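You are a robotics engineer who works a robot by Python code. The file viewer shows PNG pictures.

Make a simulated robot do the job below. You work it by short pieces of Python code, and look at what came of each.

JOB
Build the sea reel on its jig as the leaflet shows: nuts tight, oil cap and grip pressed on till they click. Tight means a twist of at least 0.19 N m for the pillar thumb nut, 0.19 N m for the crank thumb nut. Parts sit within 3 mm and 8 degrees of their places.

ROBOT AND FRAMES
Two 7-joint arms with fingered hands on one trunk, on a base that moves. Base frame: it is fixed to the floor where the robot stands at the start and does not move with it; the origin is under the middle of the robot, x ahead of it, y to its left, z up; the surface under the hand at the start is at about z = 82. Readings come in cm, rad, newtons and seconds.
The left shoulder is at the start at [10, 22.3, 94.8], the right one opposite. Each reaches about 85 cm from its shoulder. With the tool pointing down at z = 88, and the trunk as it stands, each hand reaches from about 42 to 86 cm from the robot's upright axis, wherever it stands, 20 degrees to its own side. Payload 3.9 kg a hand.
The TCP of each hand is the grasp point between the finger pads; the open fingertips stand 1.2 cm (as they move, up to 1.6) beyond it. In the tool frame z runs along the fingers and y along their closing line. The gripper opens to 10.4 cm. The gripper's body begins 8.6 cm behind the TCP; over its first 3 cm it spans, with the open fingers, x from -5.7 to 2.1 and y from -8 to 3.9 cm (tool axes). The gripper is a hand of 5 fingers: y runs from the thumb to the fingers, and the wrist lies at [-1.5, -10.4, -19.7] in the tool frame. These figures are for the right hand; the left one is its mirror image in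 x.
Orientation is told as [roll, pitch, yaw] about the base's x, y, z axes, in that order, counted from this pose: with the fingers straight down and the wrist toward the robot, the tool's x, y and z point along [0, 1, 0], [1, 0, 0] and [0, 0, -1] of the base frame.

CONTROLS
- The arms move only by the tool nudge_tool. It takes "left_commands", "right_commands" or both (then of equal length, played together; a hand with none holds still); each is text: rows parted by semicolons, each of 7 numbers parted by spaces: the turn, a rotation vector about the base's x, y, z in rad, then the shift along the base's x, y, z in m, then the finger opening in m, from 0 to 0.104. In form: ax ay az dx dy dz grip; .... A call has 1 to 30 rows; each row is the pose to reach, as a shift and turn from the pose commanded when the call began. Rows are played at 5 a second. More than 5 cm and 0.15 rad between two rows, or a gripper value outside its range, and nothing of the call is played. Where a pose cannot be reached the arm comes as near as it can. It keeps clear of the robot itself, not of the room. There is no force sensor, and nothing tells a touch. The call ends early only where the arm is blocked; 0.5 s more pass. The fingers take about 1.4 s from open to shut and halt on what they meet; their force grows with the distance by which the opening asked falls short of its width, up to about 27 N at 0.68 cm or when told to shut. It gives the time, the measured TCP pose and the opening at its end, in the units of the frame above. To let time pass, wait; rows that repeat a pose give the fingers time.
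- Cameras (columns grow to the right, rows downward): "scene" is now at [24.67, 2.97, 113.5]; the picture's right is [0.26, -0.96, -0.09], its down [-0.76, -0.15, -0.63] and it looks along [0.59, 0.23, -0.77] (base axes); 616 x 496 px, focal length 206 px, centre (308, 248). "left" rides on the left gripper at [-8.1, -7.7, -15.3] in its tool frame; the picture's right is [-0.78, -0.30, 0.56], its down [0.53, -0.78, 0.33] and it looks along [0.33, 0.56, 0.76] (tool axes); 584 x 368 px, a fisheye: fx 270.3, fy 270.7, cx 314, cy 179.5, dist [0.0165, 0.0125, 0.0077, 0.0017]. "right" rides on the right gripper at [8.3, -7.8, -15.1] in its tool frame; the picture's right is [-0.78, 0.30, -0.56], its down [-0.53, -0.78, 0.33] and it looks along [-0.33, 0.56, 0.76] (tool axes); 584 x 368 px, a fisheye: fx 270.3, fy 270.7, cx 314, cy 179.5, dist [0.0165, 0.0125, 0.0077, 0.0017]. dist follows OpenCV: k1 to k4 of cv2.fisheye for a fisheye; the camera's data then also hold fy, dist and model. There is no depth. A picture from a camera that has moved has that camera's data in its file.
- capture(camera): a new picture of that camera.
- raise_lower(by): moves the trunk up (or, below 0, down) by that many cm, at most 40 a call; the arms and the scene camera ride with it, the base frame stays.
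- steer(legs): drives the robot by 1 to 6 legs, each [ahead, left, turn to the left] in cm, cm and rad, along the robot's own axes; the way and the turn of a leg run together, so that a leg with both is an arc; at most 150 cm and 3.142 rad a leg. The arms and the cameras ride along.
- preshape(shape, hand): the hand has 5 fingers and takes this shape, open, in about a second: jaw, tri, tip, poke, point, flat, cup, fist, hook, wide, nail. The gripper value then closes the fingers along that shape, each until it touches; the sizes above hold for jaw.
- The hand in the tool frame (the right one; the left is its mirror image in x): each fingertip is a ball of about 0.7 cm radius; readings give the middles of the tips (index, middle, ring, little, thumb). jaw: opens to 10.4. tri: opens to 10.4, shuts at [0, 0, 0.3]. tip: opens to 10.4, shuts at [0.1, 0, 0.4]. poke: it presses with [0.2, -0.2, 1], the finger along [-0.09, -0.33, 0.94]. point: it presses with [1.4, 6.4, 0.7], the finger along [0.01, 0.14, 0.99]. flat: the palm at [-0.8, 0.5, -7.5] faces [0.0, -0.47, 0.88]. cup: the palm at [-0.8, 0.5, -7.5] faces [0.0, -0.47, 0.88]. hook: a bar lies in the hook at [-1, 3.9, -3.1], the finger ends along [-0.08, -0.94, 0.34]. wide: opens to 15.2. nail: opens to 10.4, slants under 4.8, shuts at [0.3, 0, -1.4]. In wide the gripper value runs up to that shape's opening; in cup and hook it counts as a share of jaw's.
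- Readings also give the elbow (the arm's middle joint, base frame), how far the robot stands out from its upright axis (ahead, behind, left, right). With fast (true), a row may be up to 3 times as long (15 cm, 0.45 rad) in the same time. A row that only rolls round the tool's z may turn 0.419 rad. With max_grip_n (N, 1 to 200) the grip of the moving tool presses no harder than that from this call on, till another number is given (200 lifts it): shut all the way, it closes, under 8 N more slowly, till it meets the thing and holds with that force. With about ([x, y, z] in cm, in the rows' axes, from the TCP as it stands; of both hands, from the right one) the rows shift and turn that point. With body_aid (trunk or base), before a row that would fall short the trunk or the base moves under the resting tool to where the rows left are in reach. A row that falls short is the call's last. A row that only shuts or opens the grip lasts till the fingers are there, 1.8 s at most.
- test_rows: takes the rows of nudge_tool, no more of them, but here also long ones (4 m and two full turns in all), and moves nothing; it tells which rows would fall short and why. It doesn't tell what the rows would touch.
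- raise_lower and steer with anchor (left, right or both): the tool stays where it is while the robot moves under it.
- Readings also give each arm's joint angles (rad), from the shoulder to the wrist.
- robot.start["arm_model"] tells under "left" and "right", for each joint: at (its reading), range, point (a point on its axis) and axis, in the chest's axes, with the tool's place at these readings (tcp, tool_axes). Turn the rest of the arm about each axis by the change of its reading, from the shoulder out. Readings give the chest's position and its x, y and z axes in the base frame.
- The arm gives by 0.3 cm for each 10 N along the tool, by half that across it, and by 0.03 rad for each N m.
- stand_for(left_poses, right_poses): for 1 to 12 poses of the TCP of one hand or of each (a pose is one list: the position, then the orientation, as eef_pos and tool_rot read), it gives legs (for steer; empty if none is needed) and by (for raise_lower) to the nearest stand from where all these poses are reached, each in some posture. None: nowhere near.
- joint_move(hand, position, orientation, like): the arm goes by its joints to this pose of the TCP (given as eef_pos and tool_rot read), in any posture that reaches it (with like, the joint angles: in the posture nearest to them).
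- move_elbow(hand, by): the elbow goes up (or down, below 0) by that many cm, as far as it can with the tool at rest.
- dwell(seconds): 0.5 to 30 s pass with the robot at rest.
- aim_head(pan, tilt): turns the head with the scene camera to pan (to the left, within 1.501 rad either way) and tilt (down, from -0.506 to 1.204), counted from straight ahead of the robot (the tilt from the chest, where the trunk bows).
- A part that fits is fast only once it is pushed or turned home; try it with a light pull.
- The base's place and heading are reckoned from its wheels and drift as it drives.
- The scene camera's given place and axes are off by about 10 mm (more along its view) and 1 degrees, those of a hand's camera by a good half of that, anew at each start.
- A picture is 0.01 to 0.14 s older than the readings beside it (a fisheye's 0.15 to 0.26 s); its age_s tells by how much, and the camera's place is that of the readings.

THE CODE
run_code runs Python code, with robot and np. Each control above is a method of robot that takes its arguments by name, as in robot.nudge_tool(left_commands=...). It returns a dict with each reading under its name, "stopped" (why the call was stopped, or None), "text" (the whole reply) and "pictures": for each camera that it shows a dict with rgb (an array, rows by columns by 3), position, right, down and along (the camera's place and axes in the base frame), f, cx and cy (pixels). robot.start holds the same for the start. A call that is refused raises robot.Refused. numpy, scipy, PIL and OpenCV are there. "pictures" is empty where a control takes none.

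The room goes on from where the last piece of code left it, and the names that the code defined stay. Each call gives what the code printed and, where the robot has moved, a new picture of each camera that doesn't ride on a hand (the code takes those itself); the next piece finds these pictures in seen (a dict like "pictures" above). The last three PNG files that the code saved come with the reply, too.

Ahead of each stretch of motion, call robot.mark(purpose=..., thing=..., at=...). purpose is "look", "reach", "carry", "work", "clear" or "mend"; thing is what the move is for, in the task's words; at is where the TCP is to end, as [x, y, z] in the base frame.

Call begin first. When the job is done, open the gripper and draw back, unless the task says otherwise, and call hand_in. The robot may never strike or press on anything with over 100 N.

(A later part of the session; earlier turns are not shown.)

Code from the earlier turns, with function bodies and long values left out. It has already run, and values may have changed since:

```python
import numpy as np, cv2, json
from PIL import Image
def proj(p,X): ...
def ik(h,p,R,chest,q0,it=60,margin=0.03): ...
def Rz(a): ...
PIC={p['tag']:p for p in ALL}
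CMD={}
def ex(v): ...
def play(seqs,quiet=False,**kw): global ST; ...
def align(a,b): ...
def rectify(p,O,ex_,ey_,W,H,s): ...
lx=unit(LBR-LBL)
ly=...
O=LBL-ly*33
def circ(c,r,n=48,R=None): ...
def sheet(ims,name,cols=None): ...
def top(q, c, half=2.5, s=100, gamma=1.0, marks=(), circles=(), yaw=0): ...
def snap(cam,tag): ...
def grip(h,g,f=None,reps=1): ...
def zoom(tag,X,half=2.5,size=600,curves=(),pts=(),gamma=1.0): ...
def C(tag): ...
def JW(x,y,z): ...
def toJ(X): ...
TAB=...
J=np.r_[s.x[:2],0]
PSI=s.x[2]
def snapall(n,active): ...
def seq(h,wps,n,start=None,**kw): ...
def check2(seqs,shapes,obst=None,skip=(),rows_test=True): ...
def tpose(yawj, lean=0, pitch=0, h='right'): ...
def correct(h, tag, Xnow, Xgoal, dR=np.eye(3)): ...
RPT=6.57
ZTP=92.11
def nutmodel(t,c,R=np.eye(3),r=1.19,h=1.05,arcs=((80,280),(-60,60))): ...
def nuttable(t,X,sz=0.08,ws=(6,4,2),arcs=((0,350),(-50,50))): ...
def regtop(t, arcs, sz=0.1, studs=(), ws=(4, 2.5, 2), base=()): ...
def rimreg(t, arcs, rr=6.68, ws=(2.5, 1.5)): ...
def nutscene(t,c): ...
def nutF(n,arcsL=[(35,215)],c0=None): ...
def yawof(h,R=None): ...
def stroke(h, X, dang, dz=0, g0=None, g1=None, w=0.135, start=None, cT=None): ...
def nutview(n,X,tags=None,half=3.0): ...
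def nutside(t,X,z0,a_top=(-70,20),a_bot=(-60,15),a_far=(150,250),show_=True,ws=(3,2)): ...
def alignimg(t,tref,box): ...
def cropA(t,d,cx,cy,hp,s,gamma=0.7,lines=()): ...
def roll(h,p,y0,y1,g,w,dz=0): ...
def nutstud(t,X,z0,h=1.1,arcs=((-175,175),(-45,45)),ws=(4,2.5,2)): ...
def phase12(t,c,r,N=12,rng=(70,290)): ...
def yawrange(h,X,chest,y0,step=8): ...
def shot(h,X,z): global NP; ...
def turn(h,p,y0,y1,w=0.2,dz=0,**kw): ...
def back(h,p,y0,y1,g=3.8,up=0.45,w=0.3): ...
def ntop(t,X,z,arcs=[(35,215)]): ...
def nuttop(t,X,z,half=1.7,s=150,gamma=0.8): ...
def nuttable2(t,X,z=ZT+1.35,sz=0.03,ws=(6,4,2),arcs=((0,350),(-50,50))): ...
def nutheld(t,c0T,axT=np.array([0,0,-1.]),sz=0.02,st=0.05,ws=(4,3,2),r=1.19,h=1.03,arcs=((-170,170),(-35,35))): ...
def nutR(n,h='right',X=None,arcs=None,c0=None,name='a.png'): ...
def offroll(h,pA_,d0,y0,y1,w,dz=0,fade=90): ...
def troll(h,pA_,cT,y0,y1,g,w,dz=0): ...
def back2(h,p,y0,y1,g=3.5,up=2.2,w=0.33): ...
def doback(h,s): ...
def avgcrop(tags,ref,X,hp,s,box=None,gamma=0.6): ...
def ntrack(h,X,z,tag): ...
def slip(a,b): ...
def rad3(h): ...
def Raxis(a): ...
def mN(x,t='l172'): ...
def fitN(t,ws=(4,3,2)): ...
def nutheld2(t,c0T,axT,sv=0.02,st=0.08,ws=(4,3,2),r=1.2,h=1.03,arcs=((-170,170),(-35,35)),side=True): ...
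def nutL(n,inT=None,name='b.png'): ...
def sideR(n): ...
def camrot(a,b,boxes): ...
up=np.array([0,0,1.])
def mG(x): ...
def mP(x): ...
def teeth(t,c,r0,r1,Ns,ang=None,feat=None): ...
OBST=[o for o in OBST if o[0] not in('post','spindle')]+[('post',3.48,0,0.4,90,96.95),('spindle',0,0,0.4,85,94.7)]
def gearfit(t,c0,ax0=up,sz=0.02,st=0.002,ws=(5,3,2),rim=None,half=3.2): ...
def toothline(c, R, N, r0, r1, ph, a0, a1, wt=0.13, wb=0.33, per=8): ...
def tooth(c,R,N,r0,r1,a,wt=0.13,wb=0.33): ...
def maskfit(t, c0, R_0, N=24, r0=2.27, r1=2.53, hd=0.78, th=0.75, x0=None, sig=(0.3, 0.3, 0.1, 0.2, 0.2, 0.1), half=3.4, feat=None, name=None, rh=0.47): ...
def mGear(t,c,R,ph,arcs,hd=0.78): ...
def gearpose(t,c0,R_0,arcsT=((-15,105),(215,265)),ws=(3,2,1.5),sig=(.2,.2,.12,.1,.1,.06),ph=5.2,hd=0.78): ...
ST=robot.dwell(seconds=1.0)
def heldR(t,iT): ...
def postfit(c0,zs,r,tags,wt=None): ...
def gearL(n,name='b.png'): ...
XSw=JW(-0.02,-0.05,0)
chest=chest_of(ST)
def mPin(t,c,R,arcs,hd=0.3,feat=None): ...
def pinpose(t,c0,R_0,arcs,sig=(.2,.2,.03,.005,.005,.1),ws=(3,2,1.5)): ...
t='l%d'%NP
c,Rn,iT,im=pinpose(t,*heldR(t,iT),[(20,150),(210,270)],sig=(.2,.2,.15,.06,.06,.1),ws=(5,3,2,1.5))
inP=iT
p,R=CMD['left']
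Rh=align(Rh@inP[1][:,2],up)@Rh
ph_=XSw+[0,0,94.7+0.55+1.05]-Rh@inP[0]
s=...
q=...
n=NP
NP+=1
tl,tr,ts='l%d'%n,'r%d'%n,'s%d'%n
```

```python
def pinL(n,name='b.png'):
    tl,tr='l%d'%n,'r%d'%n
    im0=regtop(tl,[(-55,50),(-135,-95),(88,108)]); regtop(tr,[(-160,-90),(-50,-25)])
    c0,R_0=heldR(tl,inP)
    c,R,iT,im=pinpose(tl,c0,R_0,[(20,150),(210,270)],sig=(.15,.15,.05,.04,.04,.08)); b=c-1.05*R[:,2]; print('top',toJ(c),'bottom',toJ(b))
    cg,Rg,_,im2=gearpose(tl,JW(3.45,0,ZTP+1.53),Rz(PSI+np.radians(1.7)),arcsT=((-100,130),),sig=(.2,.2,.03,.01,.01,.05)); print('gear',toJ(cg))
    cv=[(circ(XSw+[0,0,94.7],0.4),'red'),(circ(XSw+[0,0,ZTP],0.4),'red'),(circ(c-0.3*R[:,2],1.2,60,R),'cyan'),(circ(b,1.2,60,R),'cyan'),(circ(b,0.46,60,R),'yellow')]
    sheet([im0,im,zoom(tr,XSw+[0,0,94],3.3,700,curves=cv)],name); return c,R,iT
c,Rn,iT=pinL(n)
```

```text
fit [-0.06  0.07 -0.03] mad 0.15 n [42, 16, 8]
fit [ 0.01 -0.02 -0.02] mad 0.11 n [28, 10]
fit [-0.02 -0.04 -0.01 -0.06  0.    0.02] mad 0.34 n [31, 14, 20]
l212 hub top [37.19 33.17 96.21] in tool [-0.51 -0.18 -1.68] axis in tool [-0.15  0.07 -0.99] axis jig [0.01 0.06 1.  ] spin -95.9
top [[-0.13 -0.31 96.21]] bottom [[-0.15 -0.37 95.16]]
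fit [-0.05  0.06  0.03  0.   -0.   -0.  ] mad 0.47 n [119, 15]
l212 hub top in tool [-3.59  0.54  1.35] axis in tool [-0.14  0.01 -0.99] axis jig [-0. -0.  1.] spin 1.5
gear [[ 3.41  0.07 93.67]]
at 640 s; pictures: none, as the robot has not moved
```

View /workdir/runs/start0/b.png

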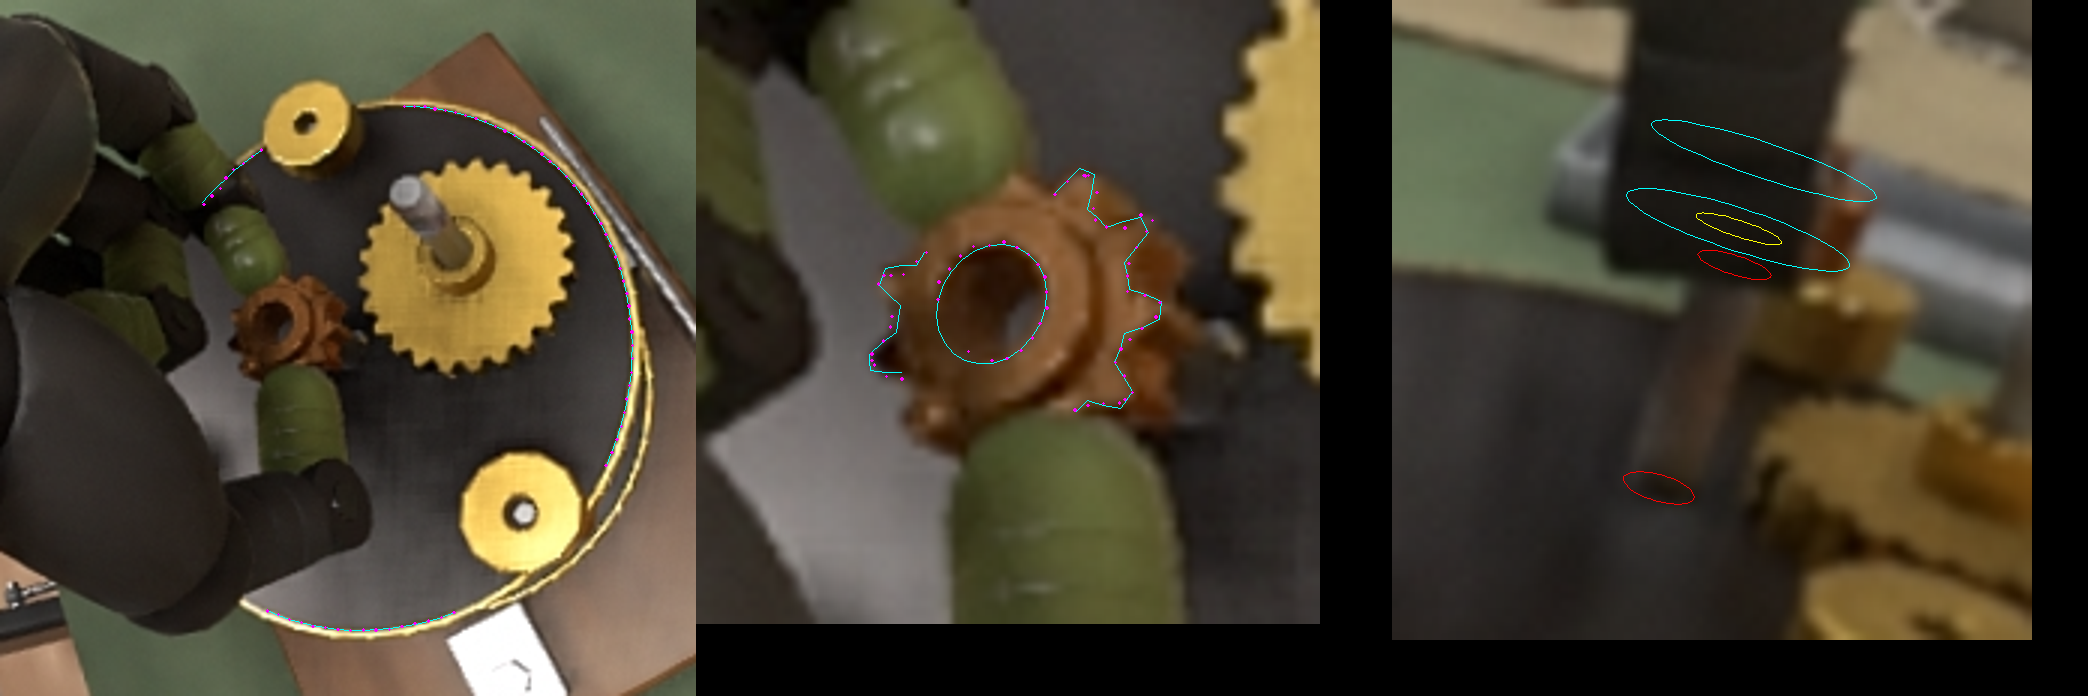

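```python
b=c-1.05*Rn[:,2]
dR=ex(Rz(PSI)@np.array([0.025,0,0]))
pg,Rg_=correct('left','l%d'%n,b,XSw+Rz(PSI)@[0.02,0,0]+[0,0,94.95],dR)
p,R=CMD['left']
play({'left':[(p+(pg-p)*np.array([0.7,0.7,0.4]),Rg_,0.0),(pg,Rg_,0.0)]},max_grip_n=6)
snapall(NP,'left'); n=NP; NP+=1
inP=iT
c,Rn,iT=pinL(n,'a.png')
```

```text
left t=641.3 pos [37.06 33.83 94.36] err [-0.   -0.12  0.01] rerr [ 0.31  0.2  -0.02] gap 1.57
fit [-0.06 -0.07 -0.04] mad 0.14 n [42, 16, 3]
fit [0.01 0.04 0.01] mad 0.10 n [28, 10]
fit [-0.01  0.01 -0.01 -0.03  0.03  0.01] mad 0.39 n [31, 12, 23]
l213 hub top [37.32 33.53 96.02] in tool [-0.5  -0.16 -1.66] axis in tool [-0.18  0.09 -0.98] axis jig [0.04 0.05 1.  ] spin -95.1
top [[ 0.05  0.02 96.02]] bottom [[ 0.01 -0.03 94.97]]
fit [-0.05  0.05  0.03  0.   -0.   -0.  ] mad 0.42 n [120, 15]
l213 hub top in tool [-3.47  0.11  1.14] axis in tool [-0.14  0.04 -0.99] axis jig [-0. -0.  1.] spin 1.5
gear [[ 3.41  0.06 93.67]]
at 641 s; pictures: scene
```

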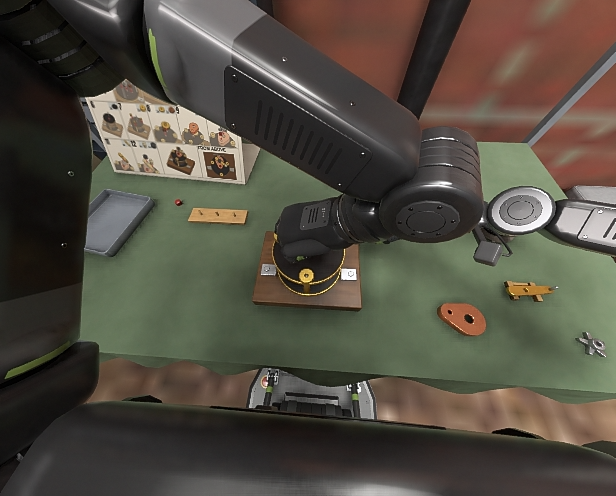

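View /workdir/runs/start0/a.png

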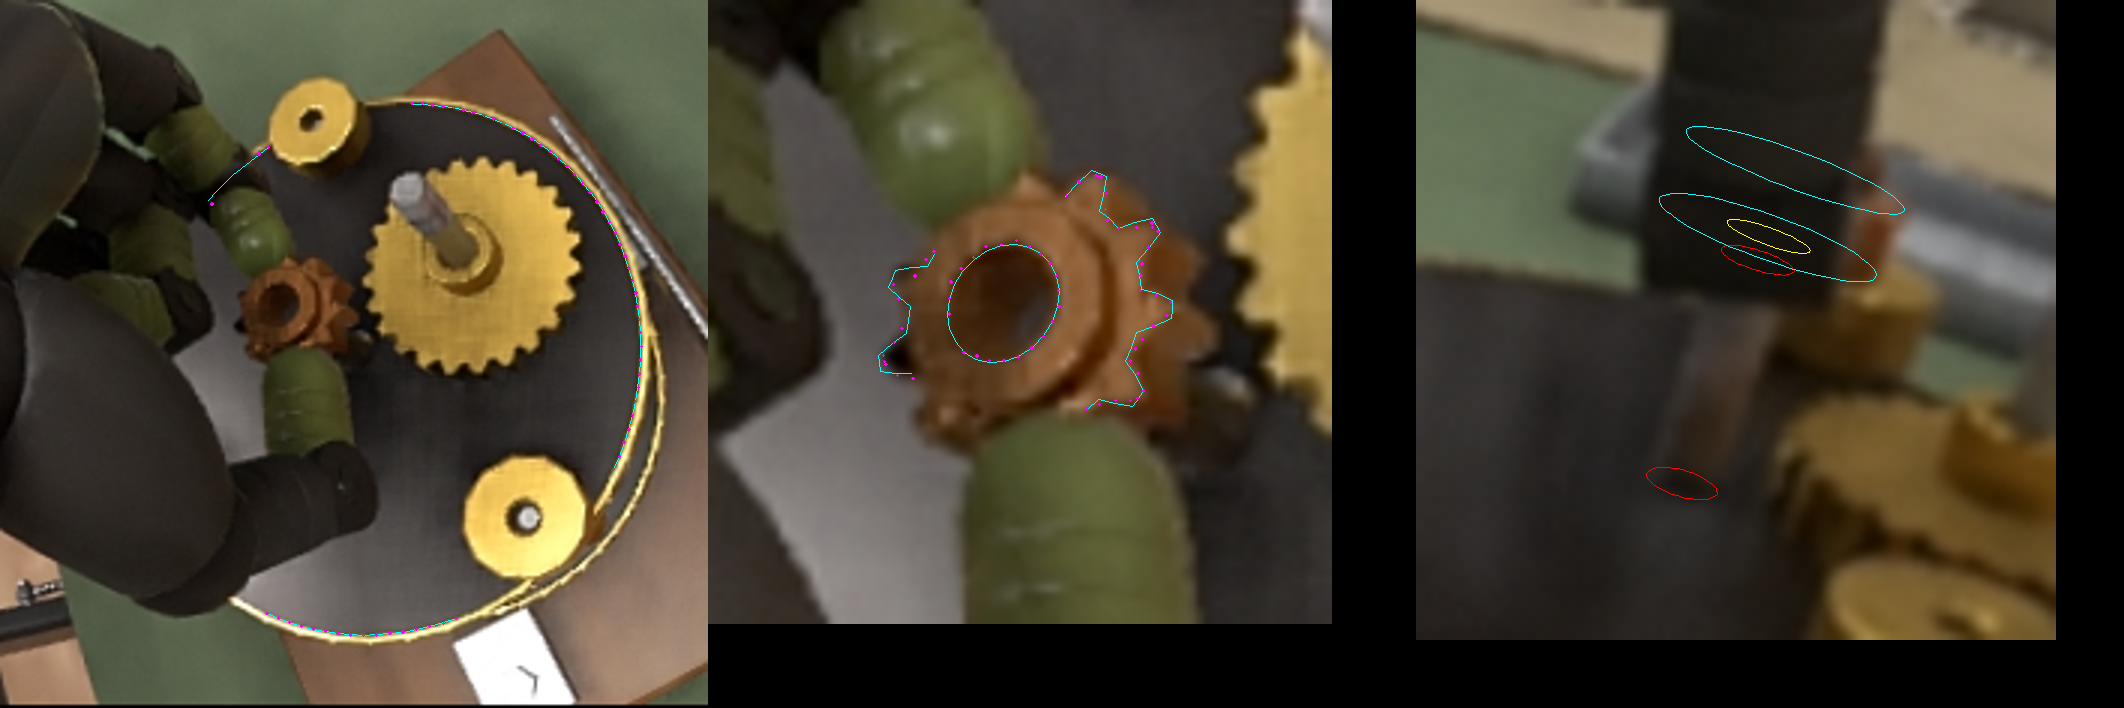

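```python
p,R=CMD['left']
play({'left':[(p+np.array([0,-0.01*k,-0.16*k]),R,0.0) for k in range(1,6)]},max_grip_n=6)
snapall(NP,'left'); n=NP; NP+=1
c,Rn,iT=pinL(n,'b.png')
```

```text
left t=642.6 pos [37.16 33.73 93.57] err [ 0.1  -0.17  0.02] rerr [ 0.31  0.2  -0.02] gap 1.57
fit [-0.19  0.04  0.07] mad 0.14 n [42, 16, 5]
fit [0.01 0.01 0.02] mad 0.10 n [28, 10]
fit [ 0.01 -0.    0.01  0.01  0.05  0.01] mad 0.41 n [32, 12, 18]
l214 hub top [37.3  33.51 95.27] in tool [-0.52 -0.18 -1.69] axis in tool [-0.2   0.06 -0.98] axis jig [0.06 0.01 1.  ] spin -95.4
top [[ 0.03  0.01 95.27]] bottom [[-0.04  0.   94.23]]
fit [-0.06  0.05  0.04  0.   -0.   -0.  ] mad 0.47 n [120, 15]
l214 hub top in tool [-3.6   0.14  0.38] axis in tool [-0.14  0.04 -0.99] axis jig [-0. -0.  1.] spin 1.6
gear [[ 3.4   0.06 93.68]]
at 643 s; pictures: scene
```

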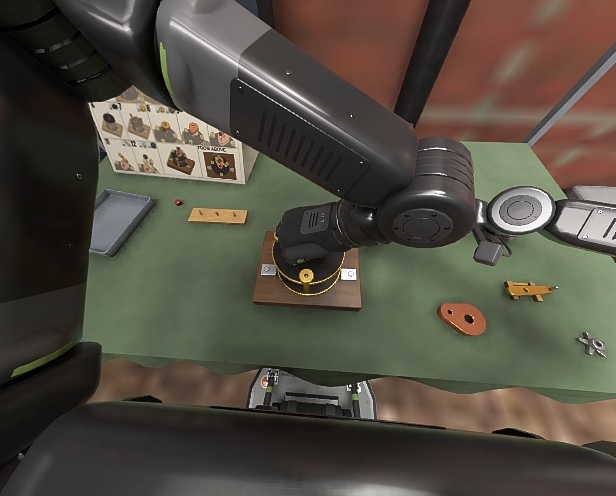

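View /workdir/runs/start0/b.png

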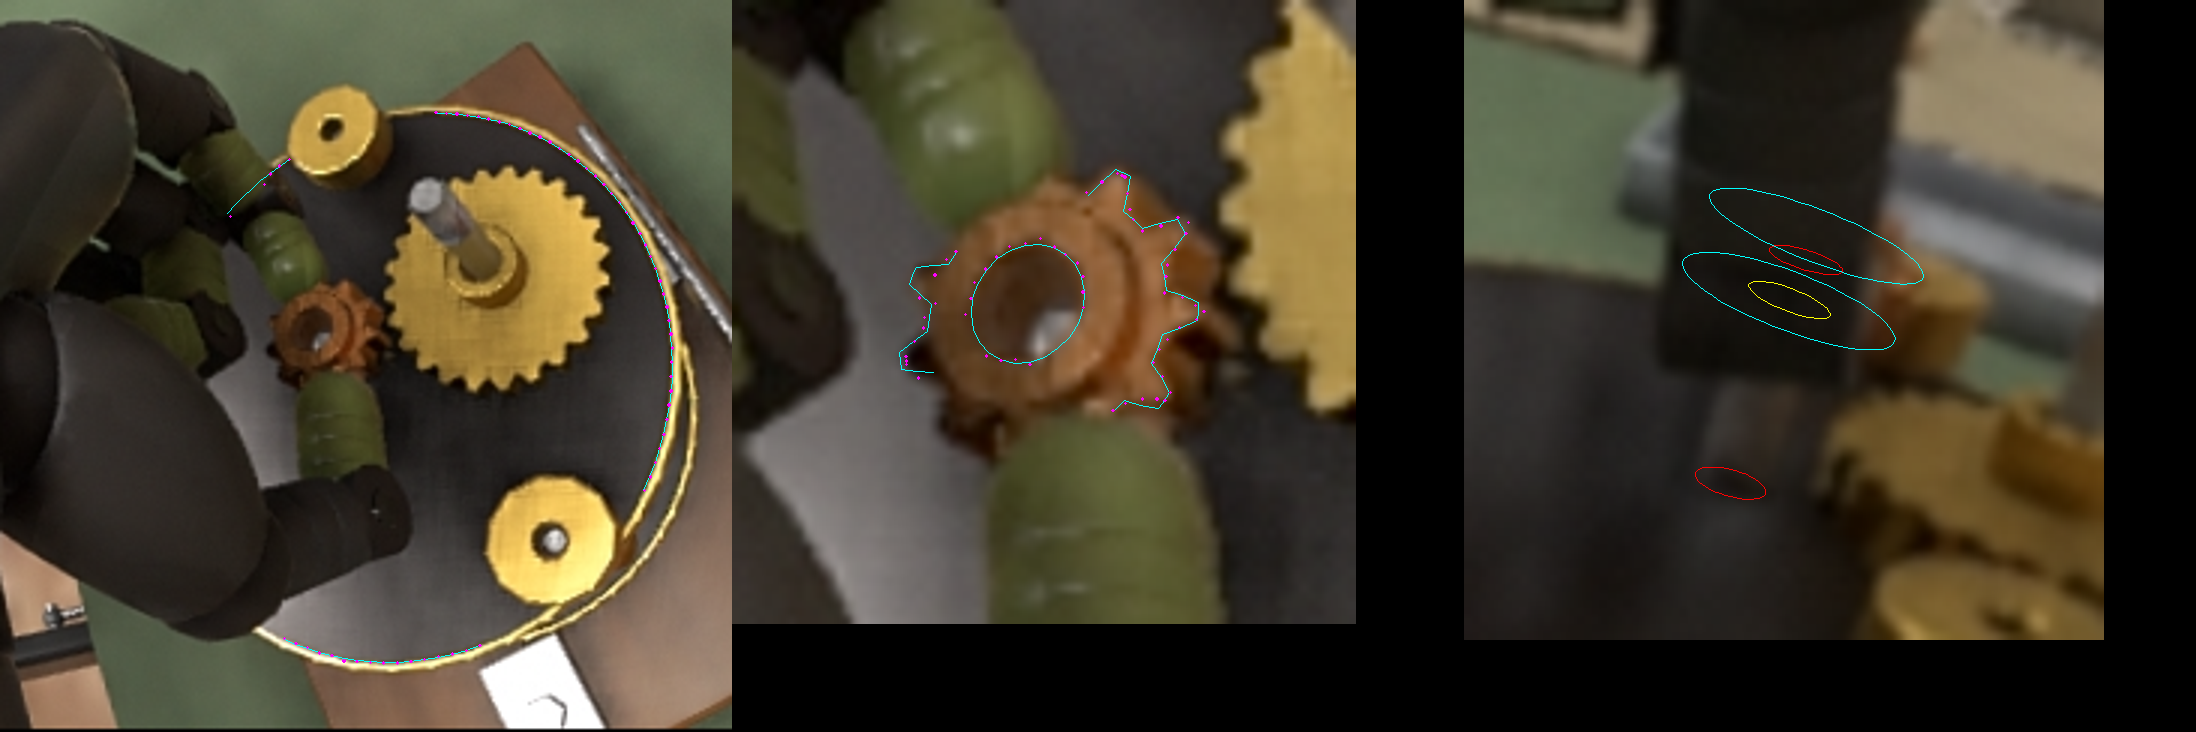

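```python
p,R=CMD['left']
play({'left':[(p+np.array([0,0,-z]),R,0.0) for z in (0.4,0.85,1.2,1.4,1.58,1.76,1.9,2.0)]},max_grip_n=6)
snapall(NP,'left'); n=NP; NP+=1
c,Rn,iT=pinL(n,'a.png')
```

```text
left t=644.5 pos [37.13 33.77 91.48] err [ 0.07 -0.13 -0.07] rerr [ 0.31  0.2  -0.02] gap 1.57
fit [-0.13 -0.01  0.07] mad 0.16 n [42, 16, 4]
fit [0.01 0.02 0.02] mad 0.14 n [28, 10]
fit [ 0.02 -0.03  0.01  0.01  0.01  0.02] mad 0.46 n [29, 12, 17]
l215 hub top [37.25 33.52 93.32] in tool [-0.52 -0.21 -1.68] axis in tool [-0.16  0.06 -0.98] axis jig [0.03 0.02 1.  ] spin -94.8
top [[-0.02  0.02 93.32]] bottom [[-0.04  0.01 92.27]]
fit [-0.06  0.07  0.02 -0.   -0.   -0.  ] mad 0.49 n [118, 15]
l215 hub top in tool [-3.93  0.2  -1.53] axis in tool [-0.14  0.04 -0.99] axis jig [-0.  0.  1.] spin 1.6
gear [[ 3.4   0.08 93.66]]
at 645 s; pictures: scene
```

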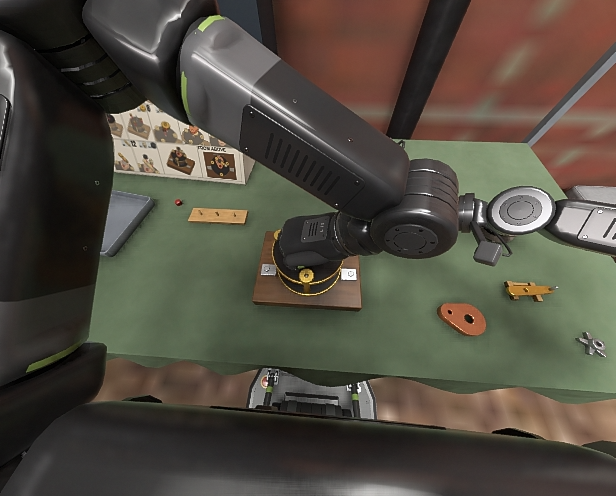

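View /workdir/runs/start0/a.png

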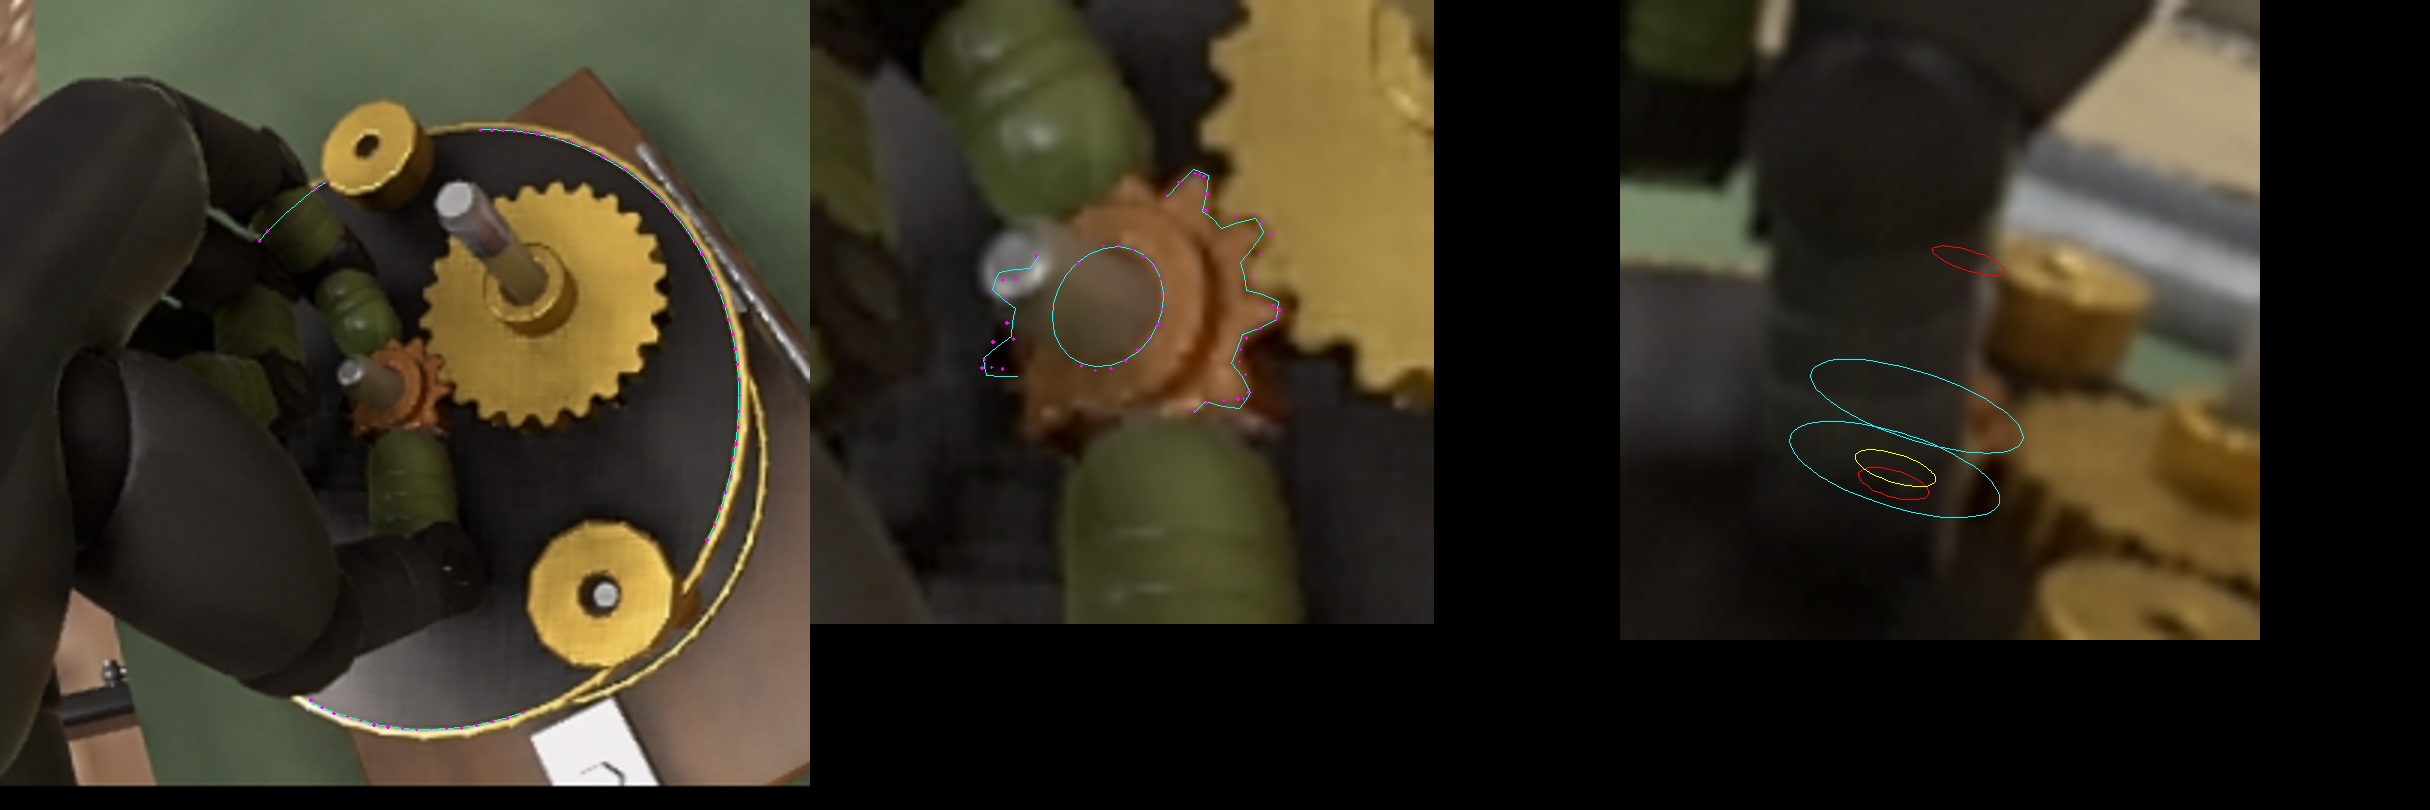

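```python
p,R=CMD['left']
robot.mark(purpose='clear',thing='pinion',at=list(map(float,p+[0,0,3.2])))
play({'left':[(p+[0,0,-0.06],R,0.0)]},max_grip_n=6,quiet=True)
grip('left',2.3)
play({'left':[(p+[0,0,z],R,2.3) for z in (0.8,2.0,3.2)]})
snapall(NP,'left'); n=NP; NP+=1
TAB.pop('pin'); OBST.append(('pinion',0,0,1.25,92,93.17))
im=Image.fromarray(rectify(PIC['l3'],O,lx,ly,46,40,40)); im.save('a.png'); print(im.size)
sheet([zoom('l%d'%n,XSw+[0,0,93],5,800),zoom('r%d'%n,XSw+[0,0,93],4,700)],'b.png')
```

```text
left t=646.2 pos [37.19 33.81 91.57] err [ 0.13 -0.09  0.08] rerr [ 0.19  0.2  -0.02] gap 2.28
tips [-0.32, 1.85, -1.31] [-0.24, -2.07, -1.49]
left t=647.3 pos [37.19 33.83 94.82] err [ 0.13 -0.07  0.07] rerr [ 0.19  0.2  -0.02] gap 2.27
(1840, 1600)
at 647 s; pictures: scene, a.png, b.png
```

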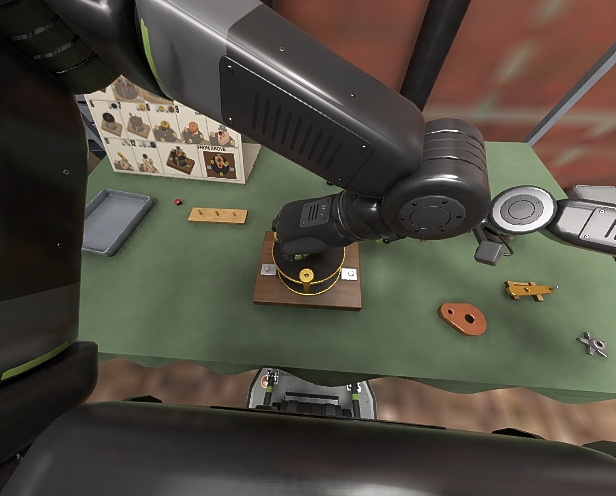

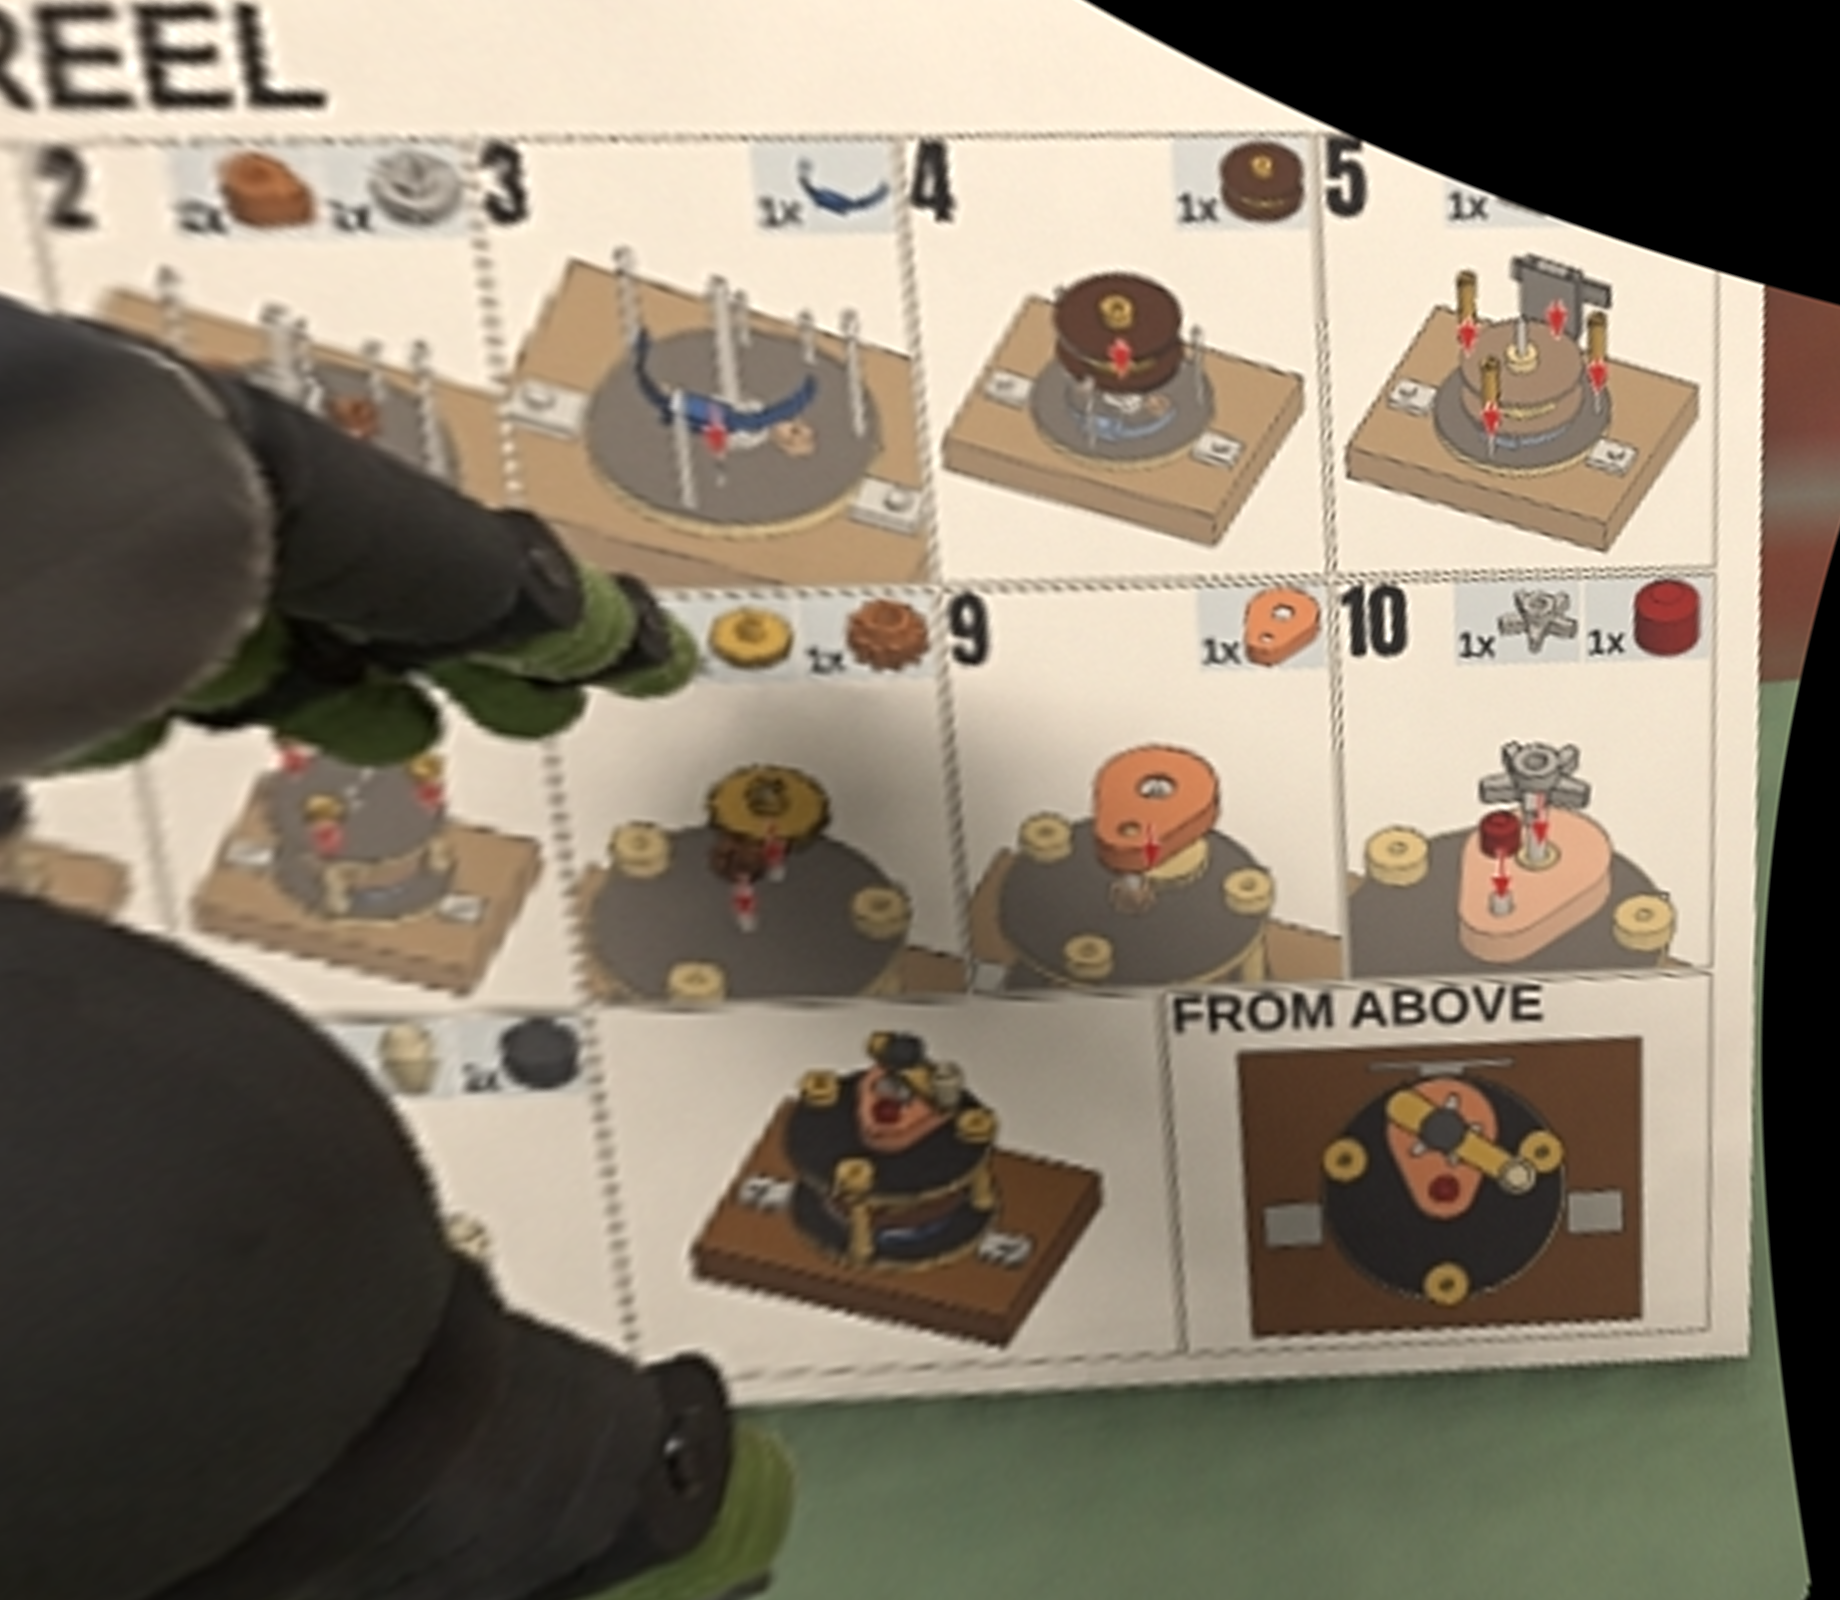

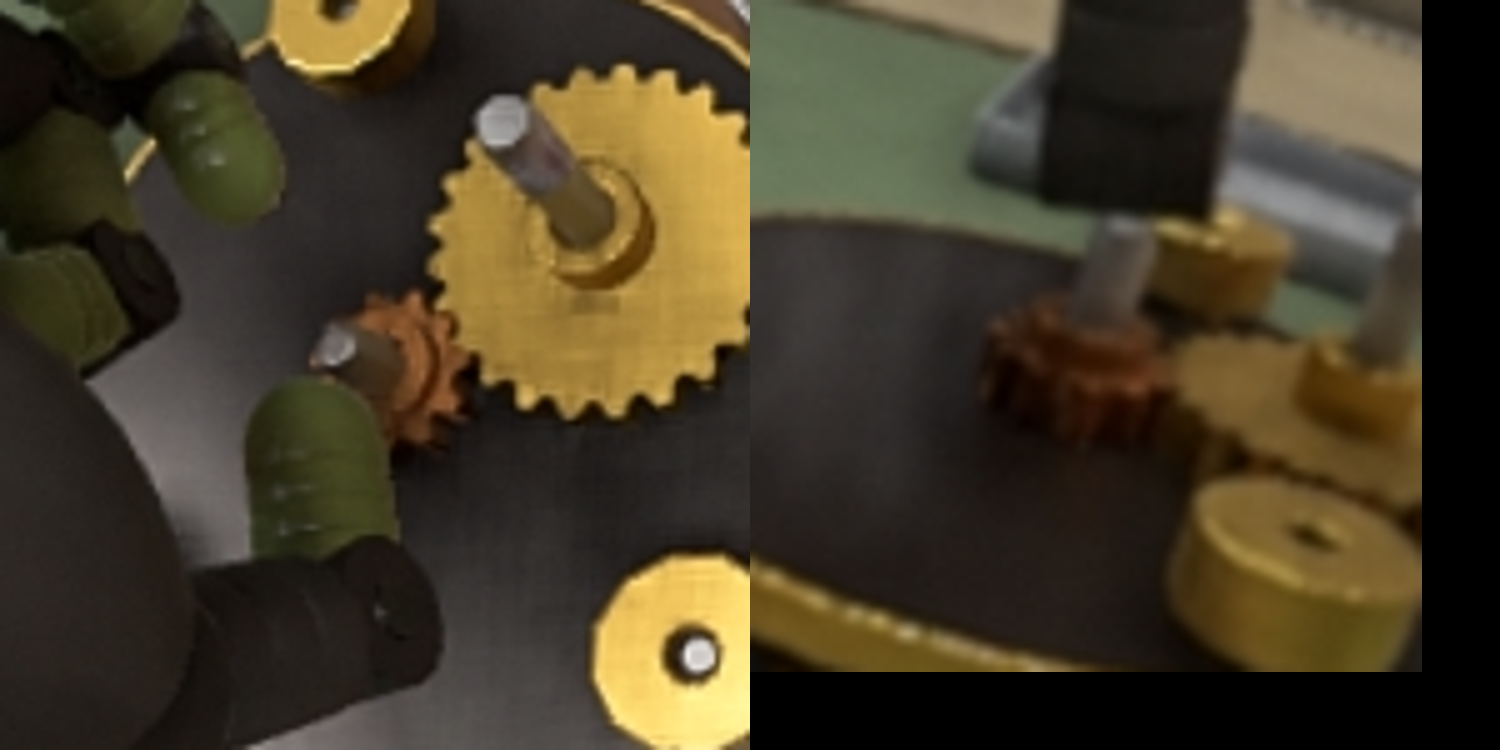

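```python
def best_views(X,k=6,cams=('left','right','scene')):
    o=[]
    for t,p in PIC.items():
        if p['cam'] not in cams: continue
        try: q=C(t)
        except Exception as e: continue
        d=X-q['position']
        if d@q['along']<=0: continue
        uv=proj(q,X)[0]; H,W=q['rgb'].shape[:2]
        if 25<uv[0]<W-25 and 25<uv[1]<H-25: o.append((round(float(np.linalg.norm(d)*270/q['f']),1),t,round(float(np.degrees(np.arcsin(-d[2]/np.linalg.norm(d)))))))
    o.sort(); return o[:k]
Xc=np.array([34.1,1.7,83.47]); Xs=np.array([34.5,-21.4,83.74]); Xk=np.array([42.6,-13,83.69])
for X in (Xc,Xs,Xk): print(best_views(X,12))
sheet([top(C('s%d'%n),Xc,6,70,yaw=PSI),top(C('s%d'%n),Xs,5,70,yaw=PSI),top(C('s%d'%n),Xk,7,60,yaw=PSI)],'a.png')
```

```text
[(33.9, 'r162', 49), (33.9, 'r163', 49), (33.9, 'r164', 49), (33.9, 'r165', 49), (33.9, 'r166', 49), (33.9, 'r167', 49), (33.9, 'r168', 49), (34.2, 'r161', 48), (36.5, 'r159', 44), (36.6, 'r160', 44), (38.8, 'r145', 42), (39.1, 'r144', 43)]
[(53.9, 's0', 48), (62.4, 'l33', 15), (62.5, 'l82', 25), (62.6, 'l32', 15), (62.8, 'l31', 16), (62.8, 'l79', 25), (62.8, 'l80', 25), (62.8, 'l81', 26), (63.1, 'l34', 16), (63.3, 'l78', 26), (63.9, 'r153', 23), (64.0, 'r147', 24)]
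[(17.6, 'r109', 59), (17.7, 'r107', 60), (17.7, 'r108', 60), (19.7, 'r106', 63), (21.1, 'r110', 64), (41.0, 'r19', 78), (48.2, 'r0', 67), (51.9, 's0', 51), (53.3, 'l83', 23), (53.7, 'l33', 17), (53.9, 'l32', 17), (54.1, 'l31', 19)]
at 647 s; pictures: none, as the robot has not moved
```

```python
ims=[top(C('s%d'%n),Xc,5,70,yaw=PSI),top(C('r165'),Xc,5,70,yaw=PSI),top(C('r19'),Xc,5,70,yaw=PSI)]
sheet(ims,'a.png')
sheet([top(C('r108'),Xk,7,50,yaw=PSI),top(C('r110'),Xk,7,50,yaw=PSI),top(C('r19'),Xk,7,50,yaw=PSI)],'b.png')
sheet([top(C('s0'),Xs,4,80,yaw=PSI),top(C('s%d'%n),Xs,4,80,yaw=PSI),zoom('r108',Xk,7,700)],'c.png')
```

```text
at 647 s; pictures: none, as the robot has not moved
```

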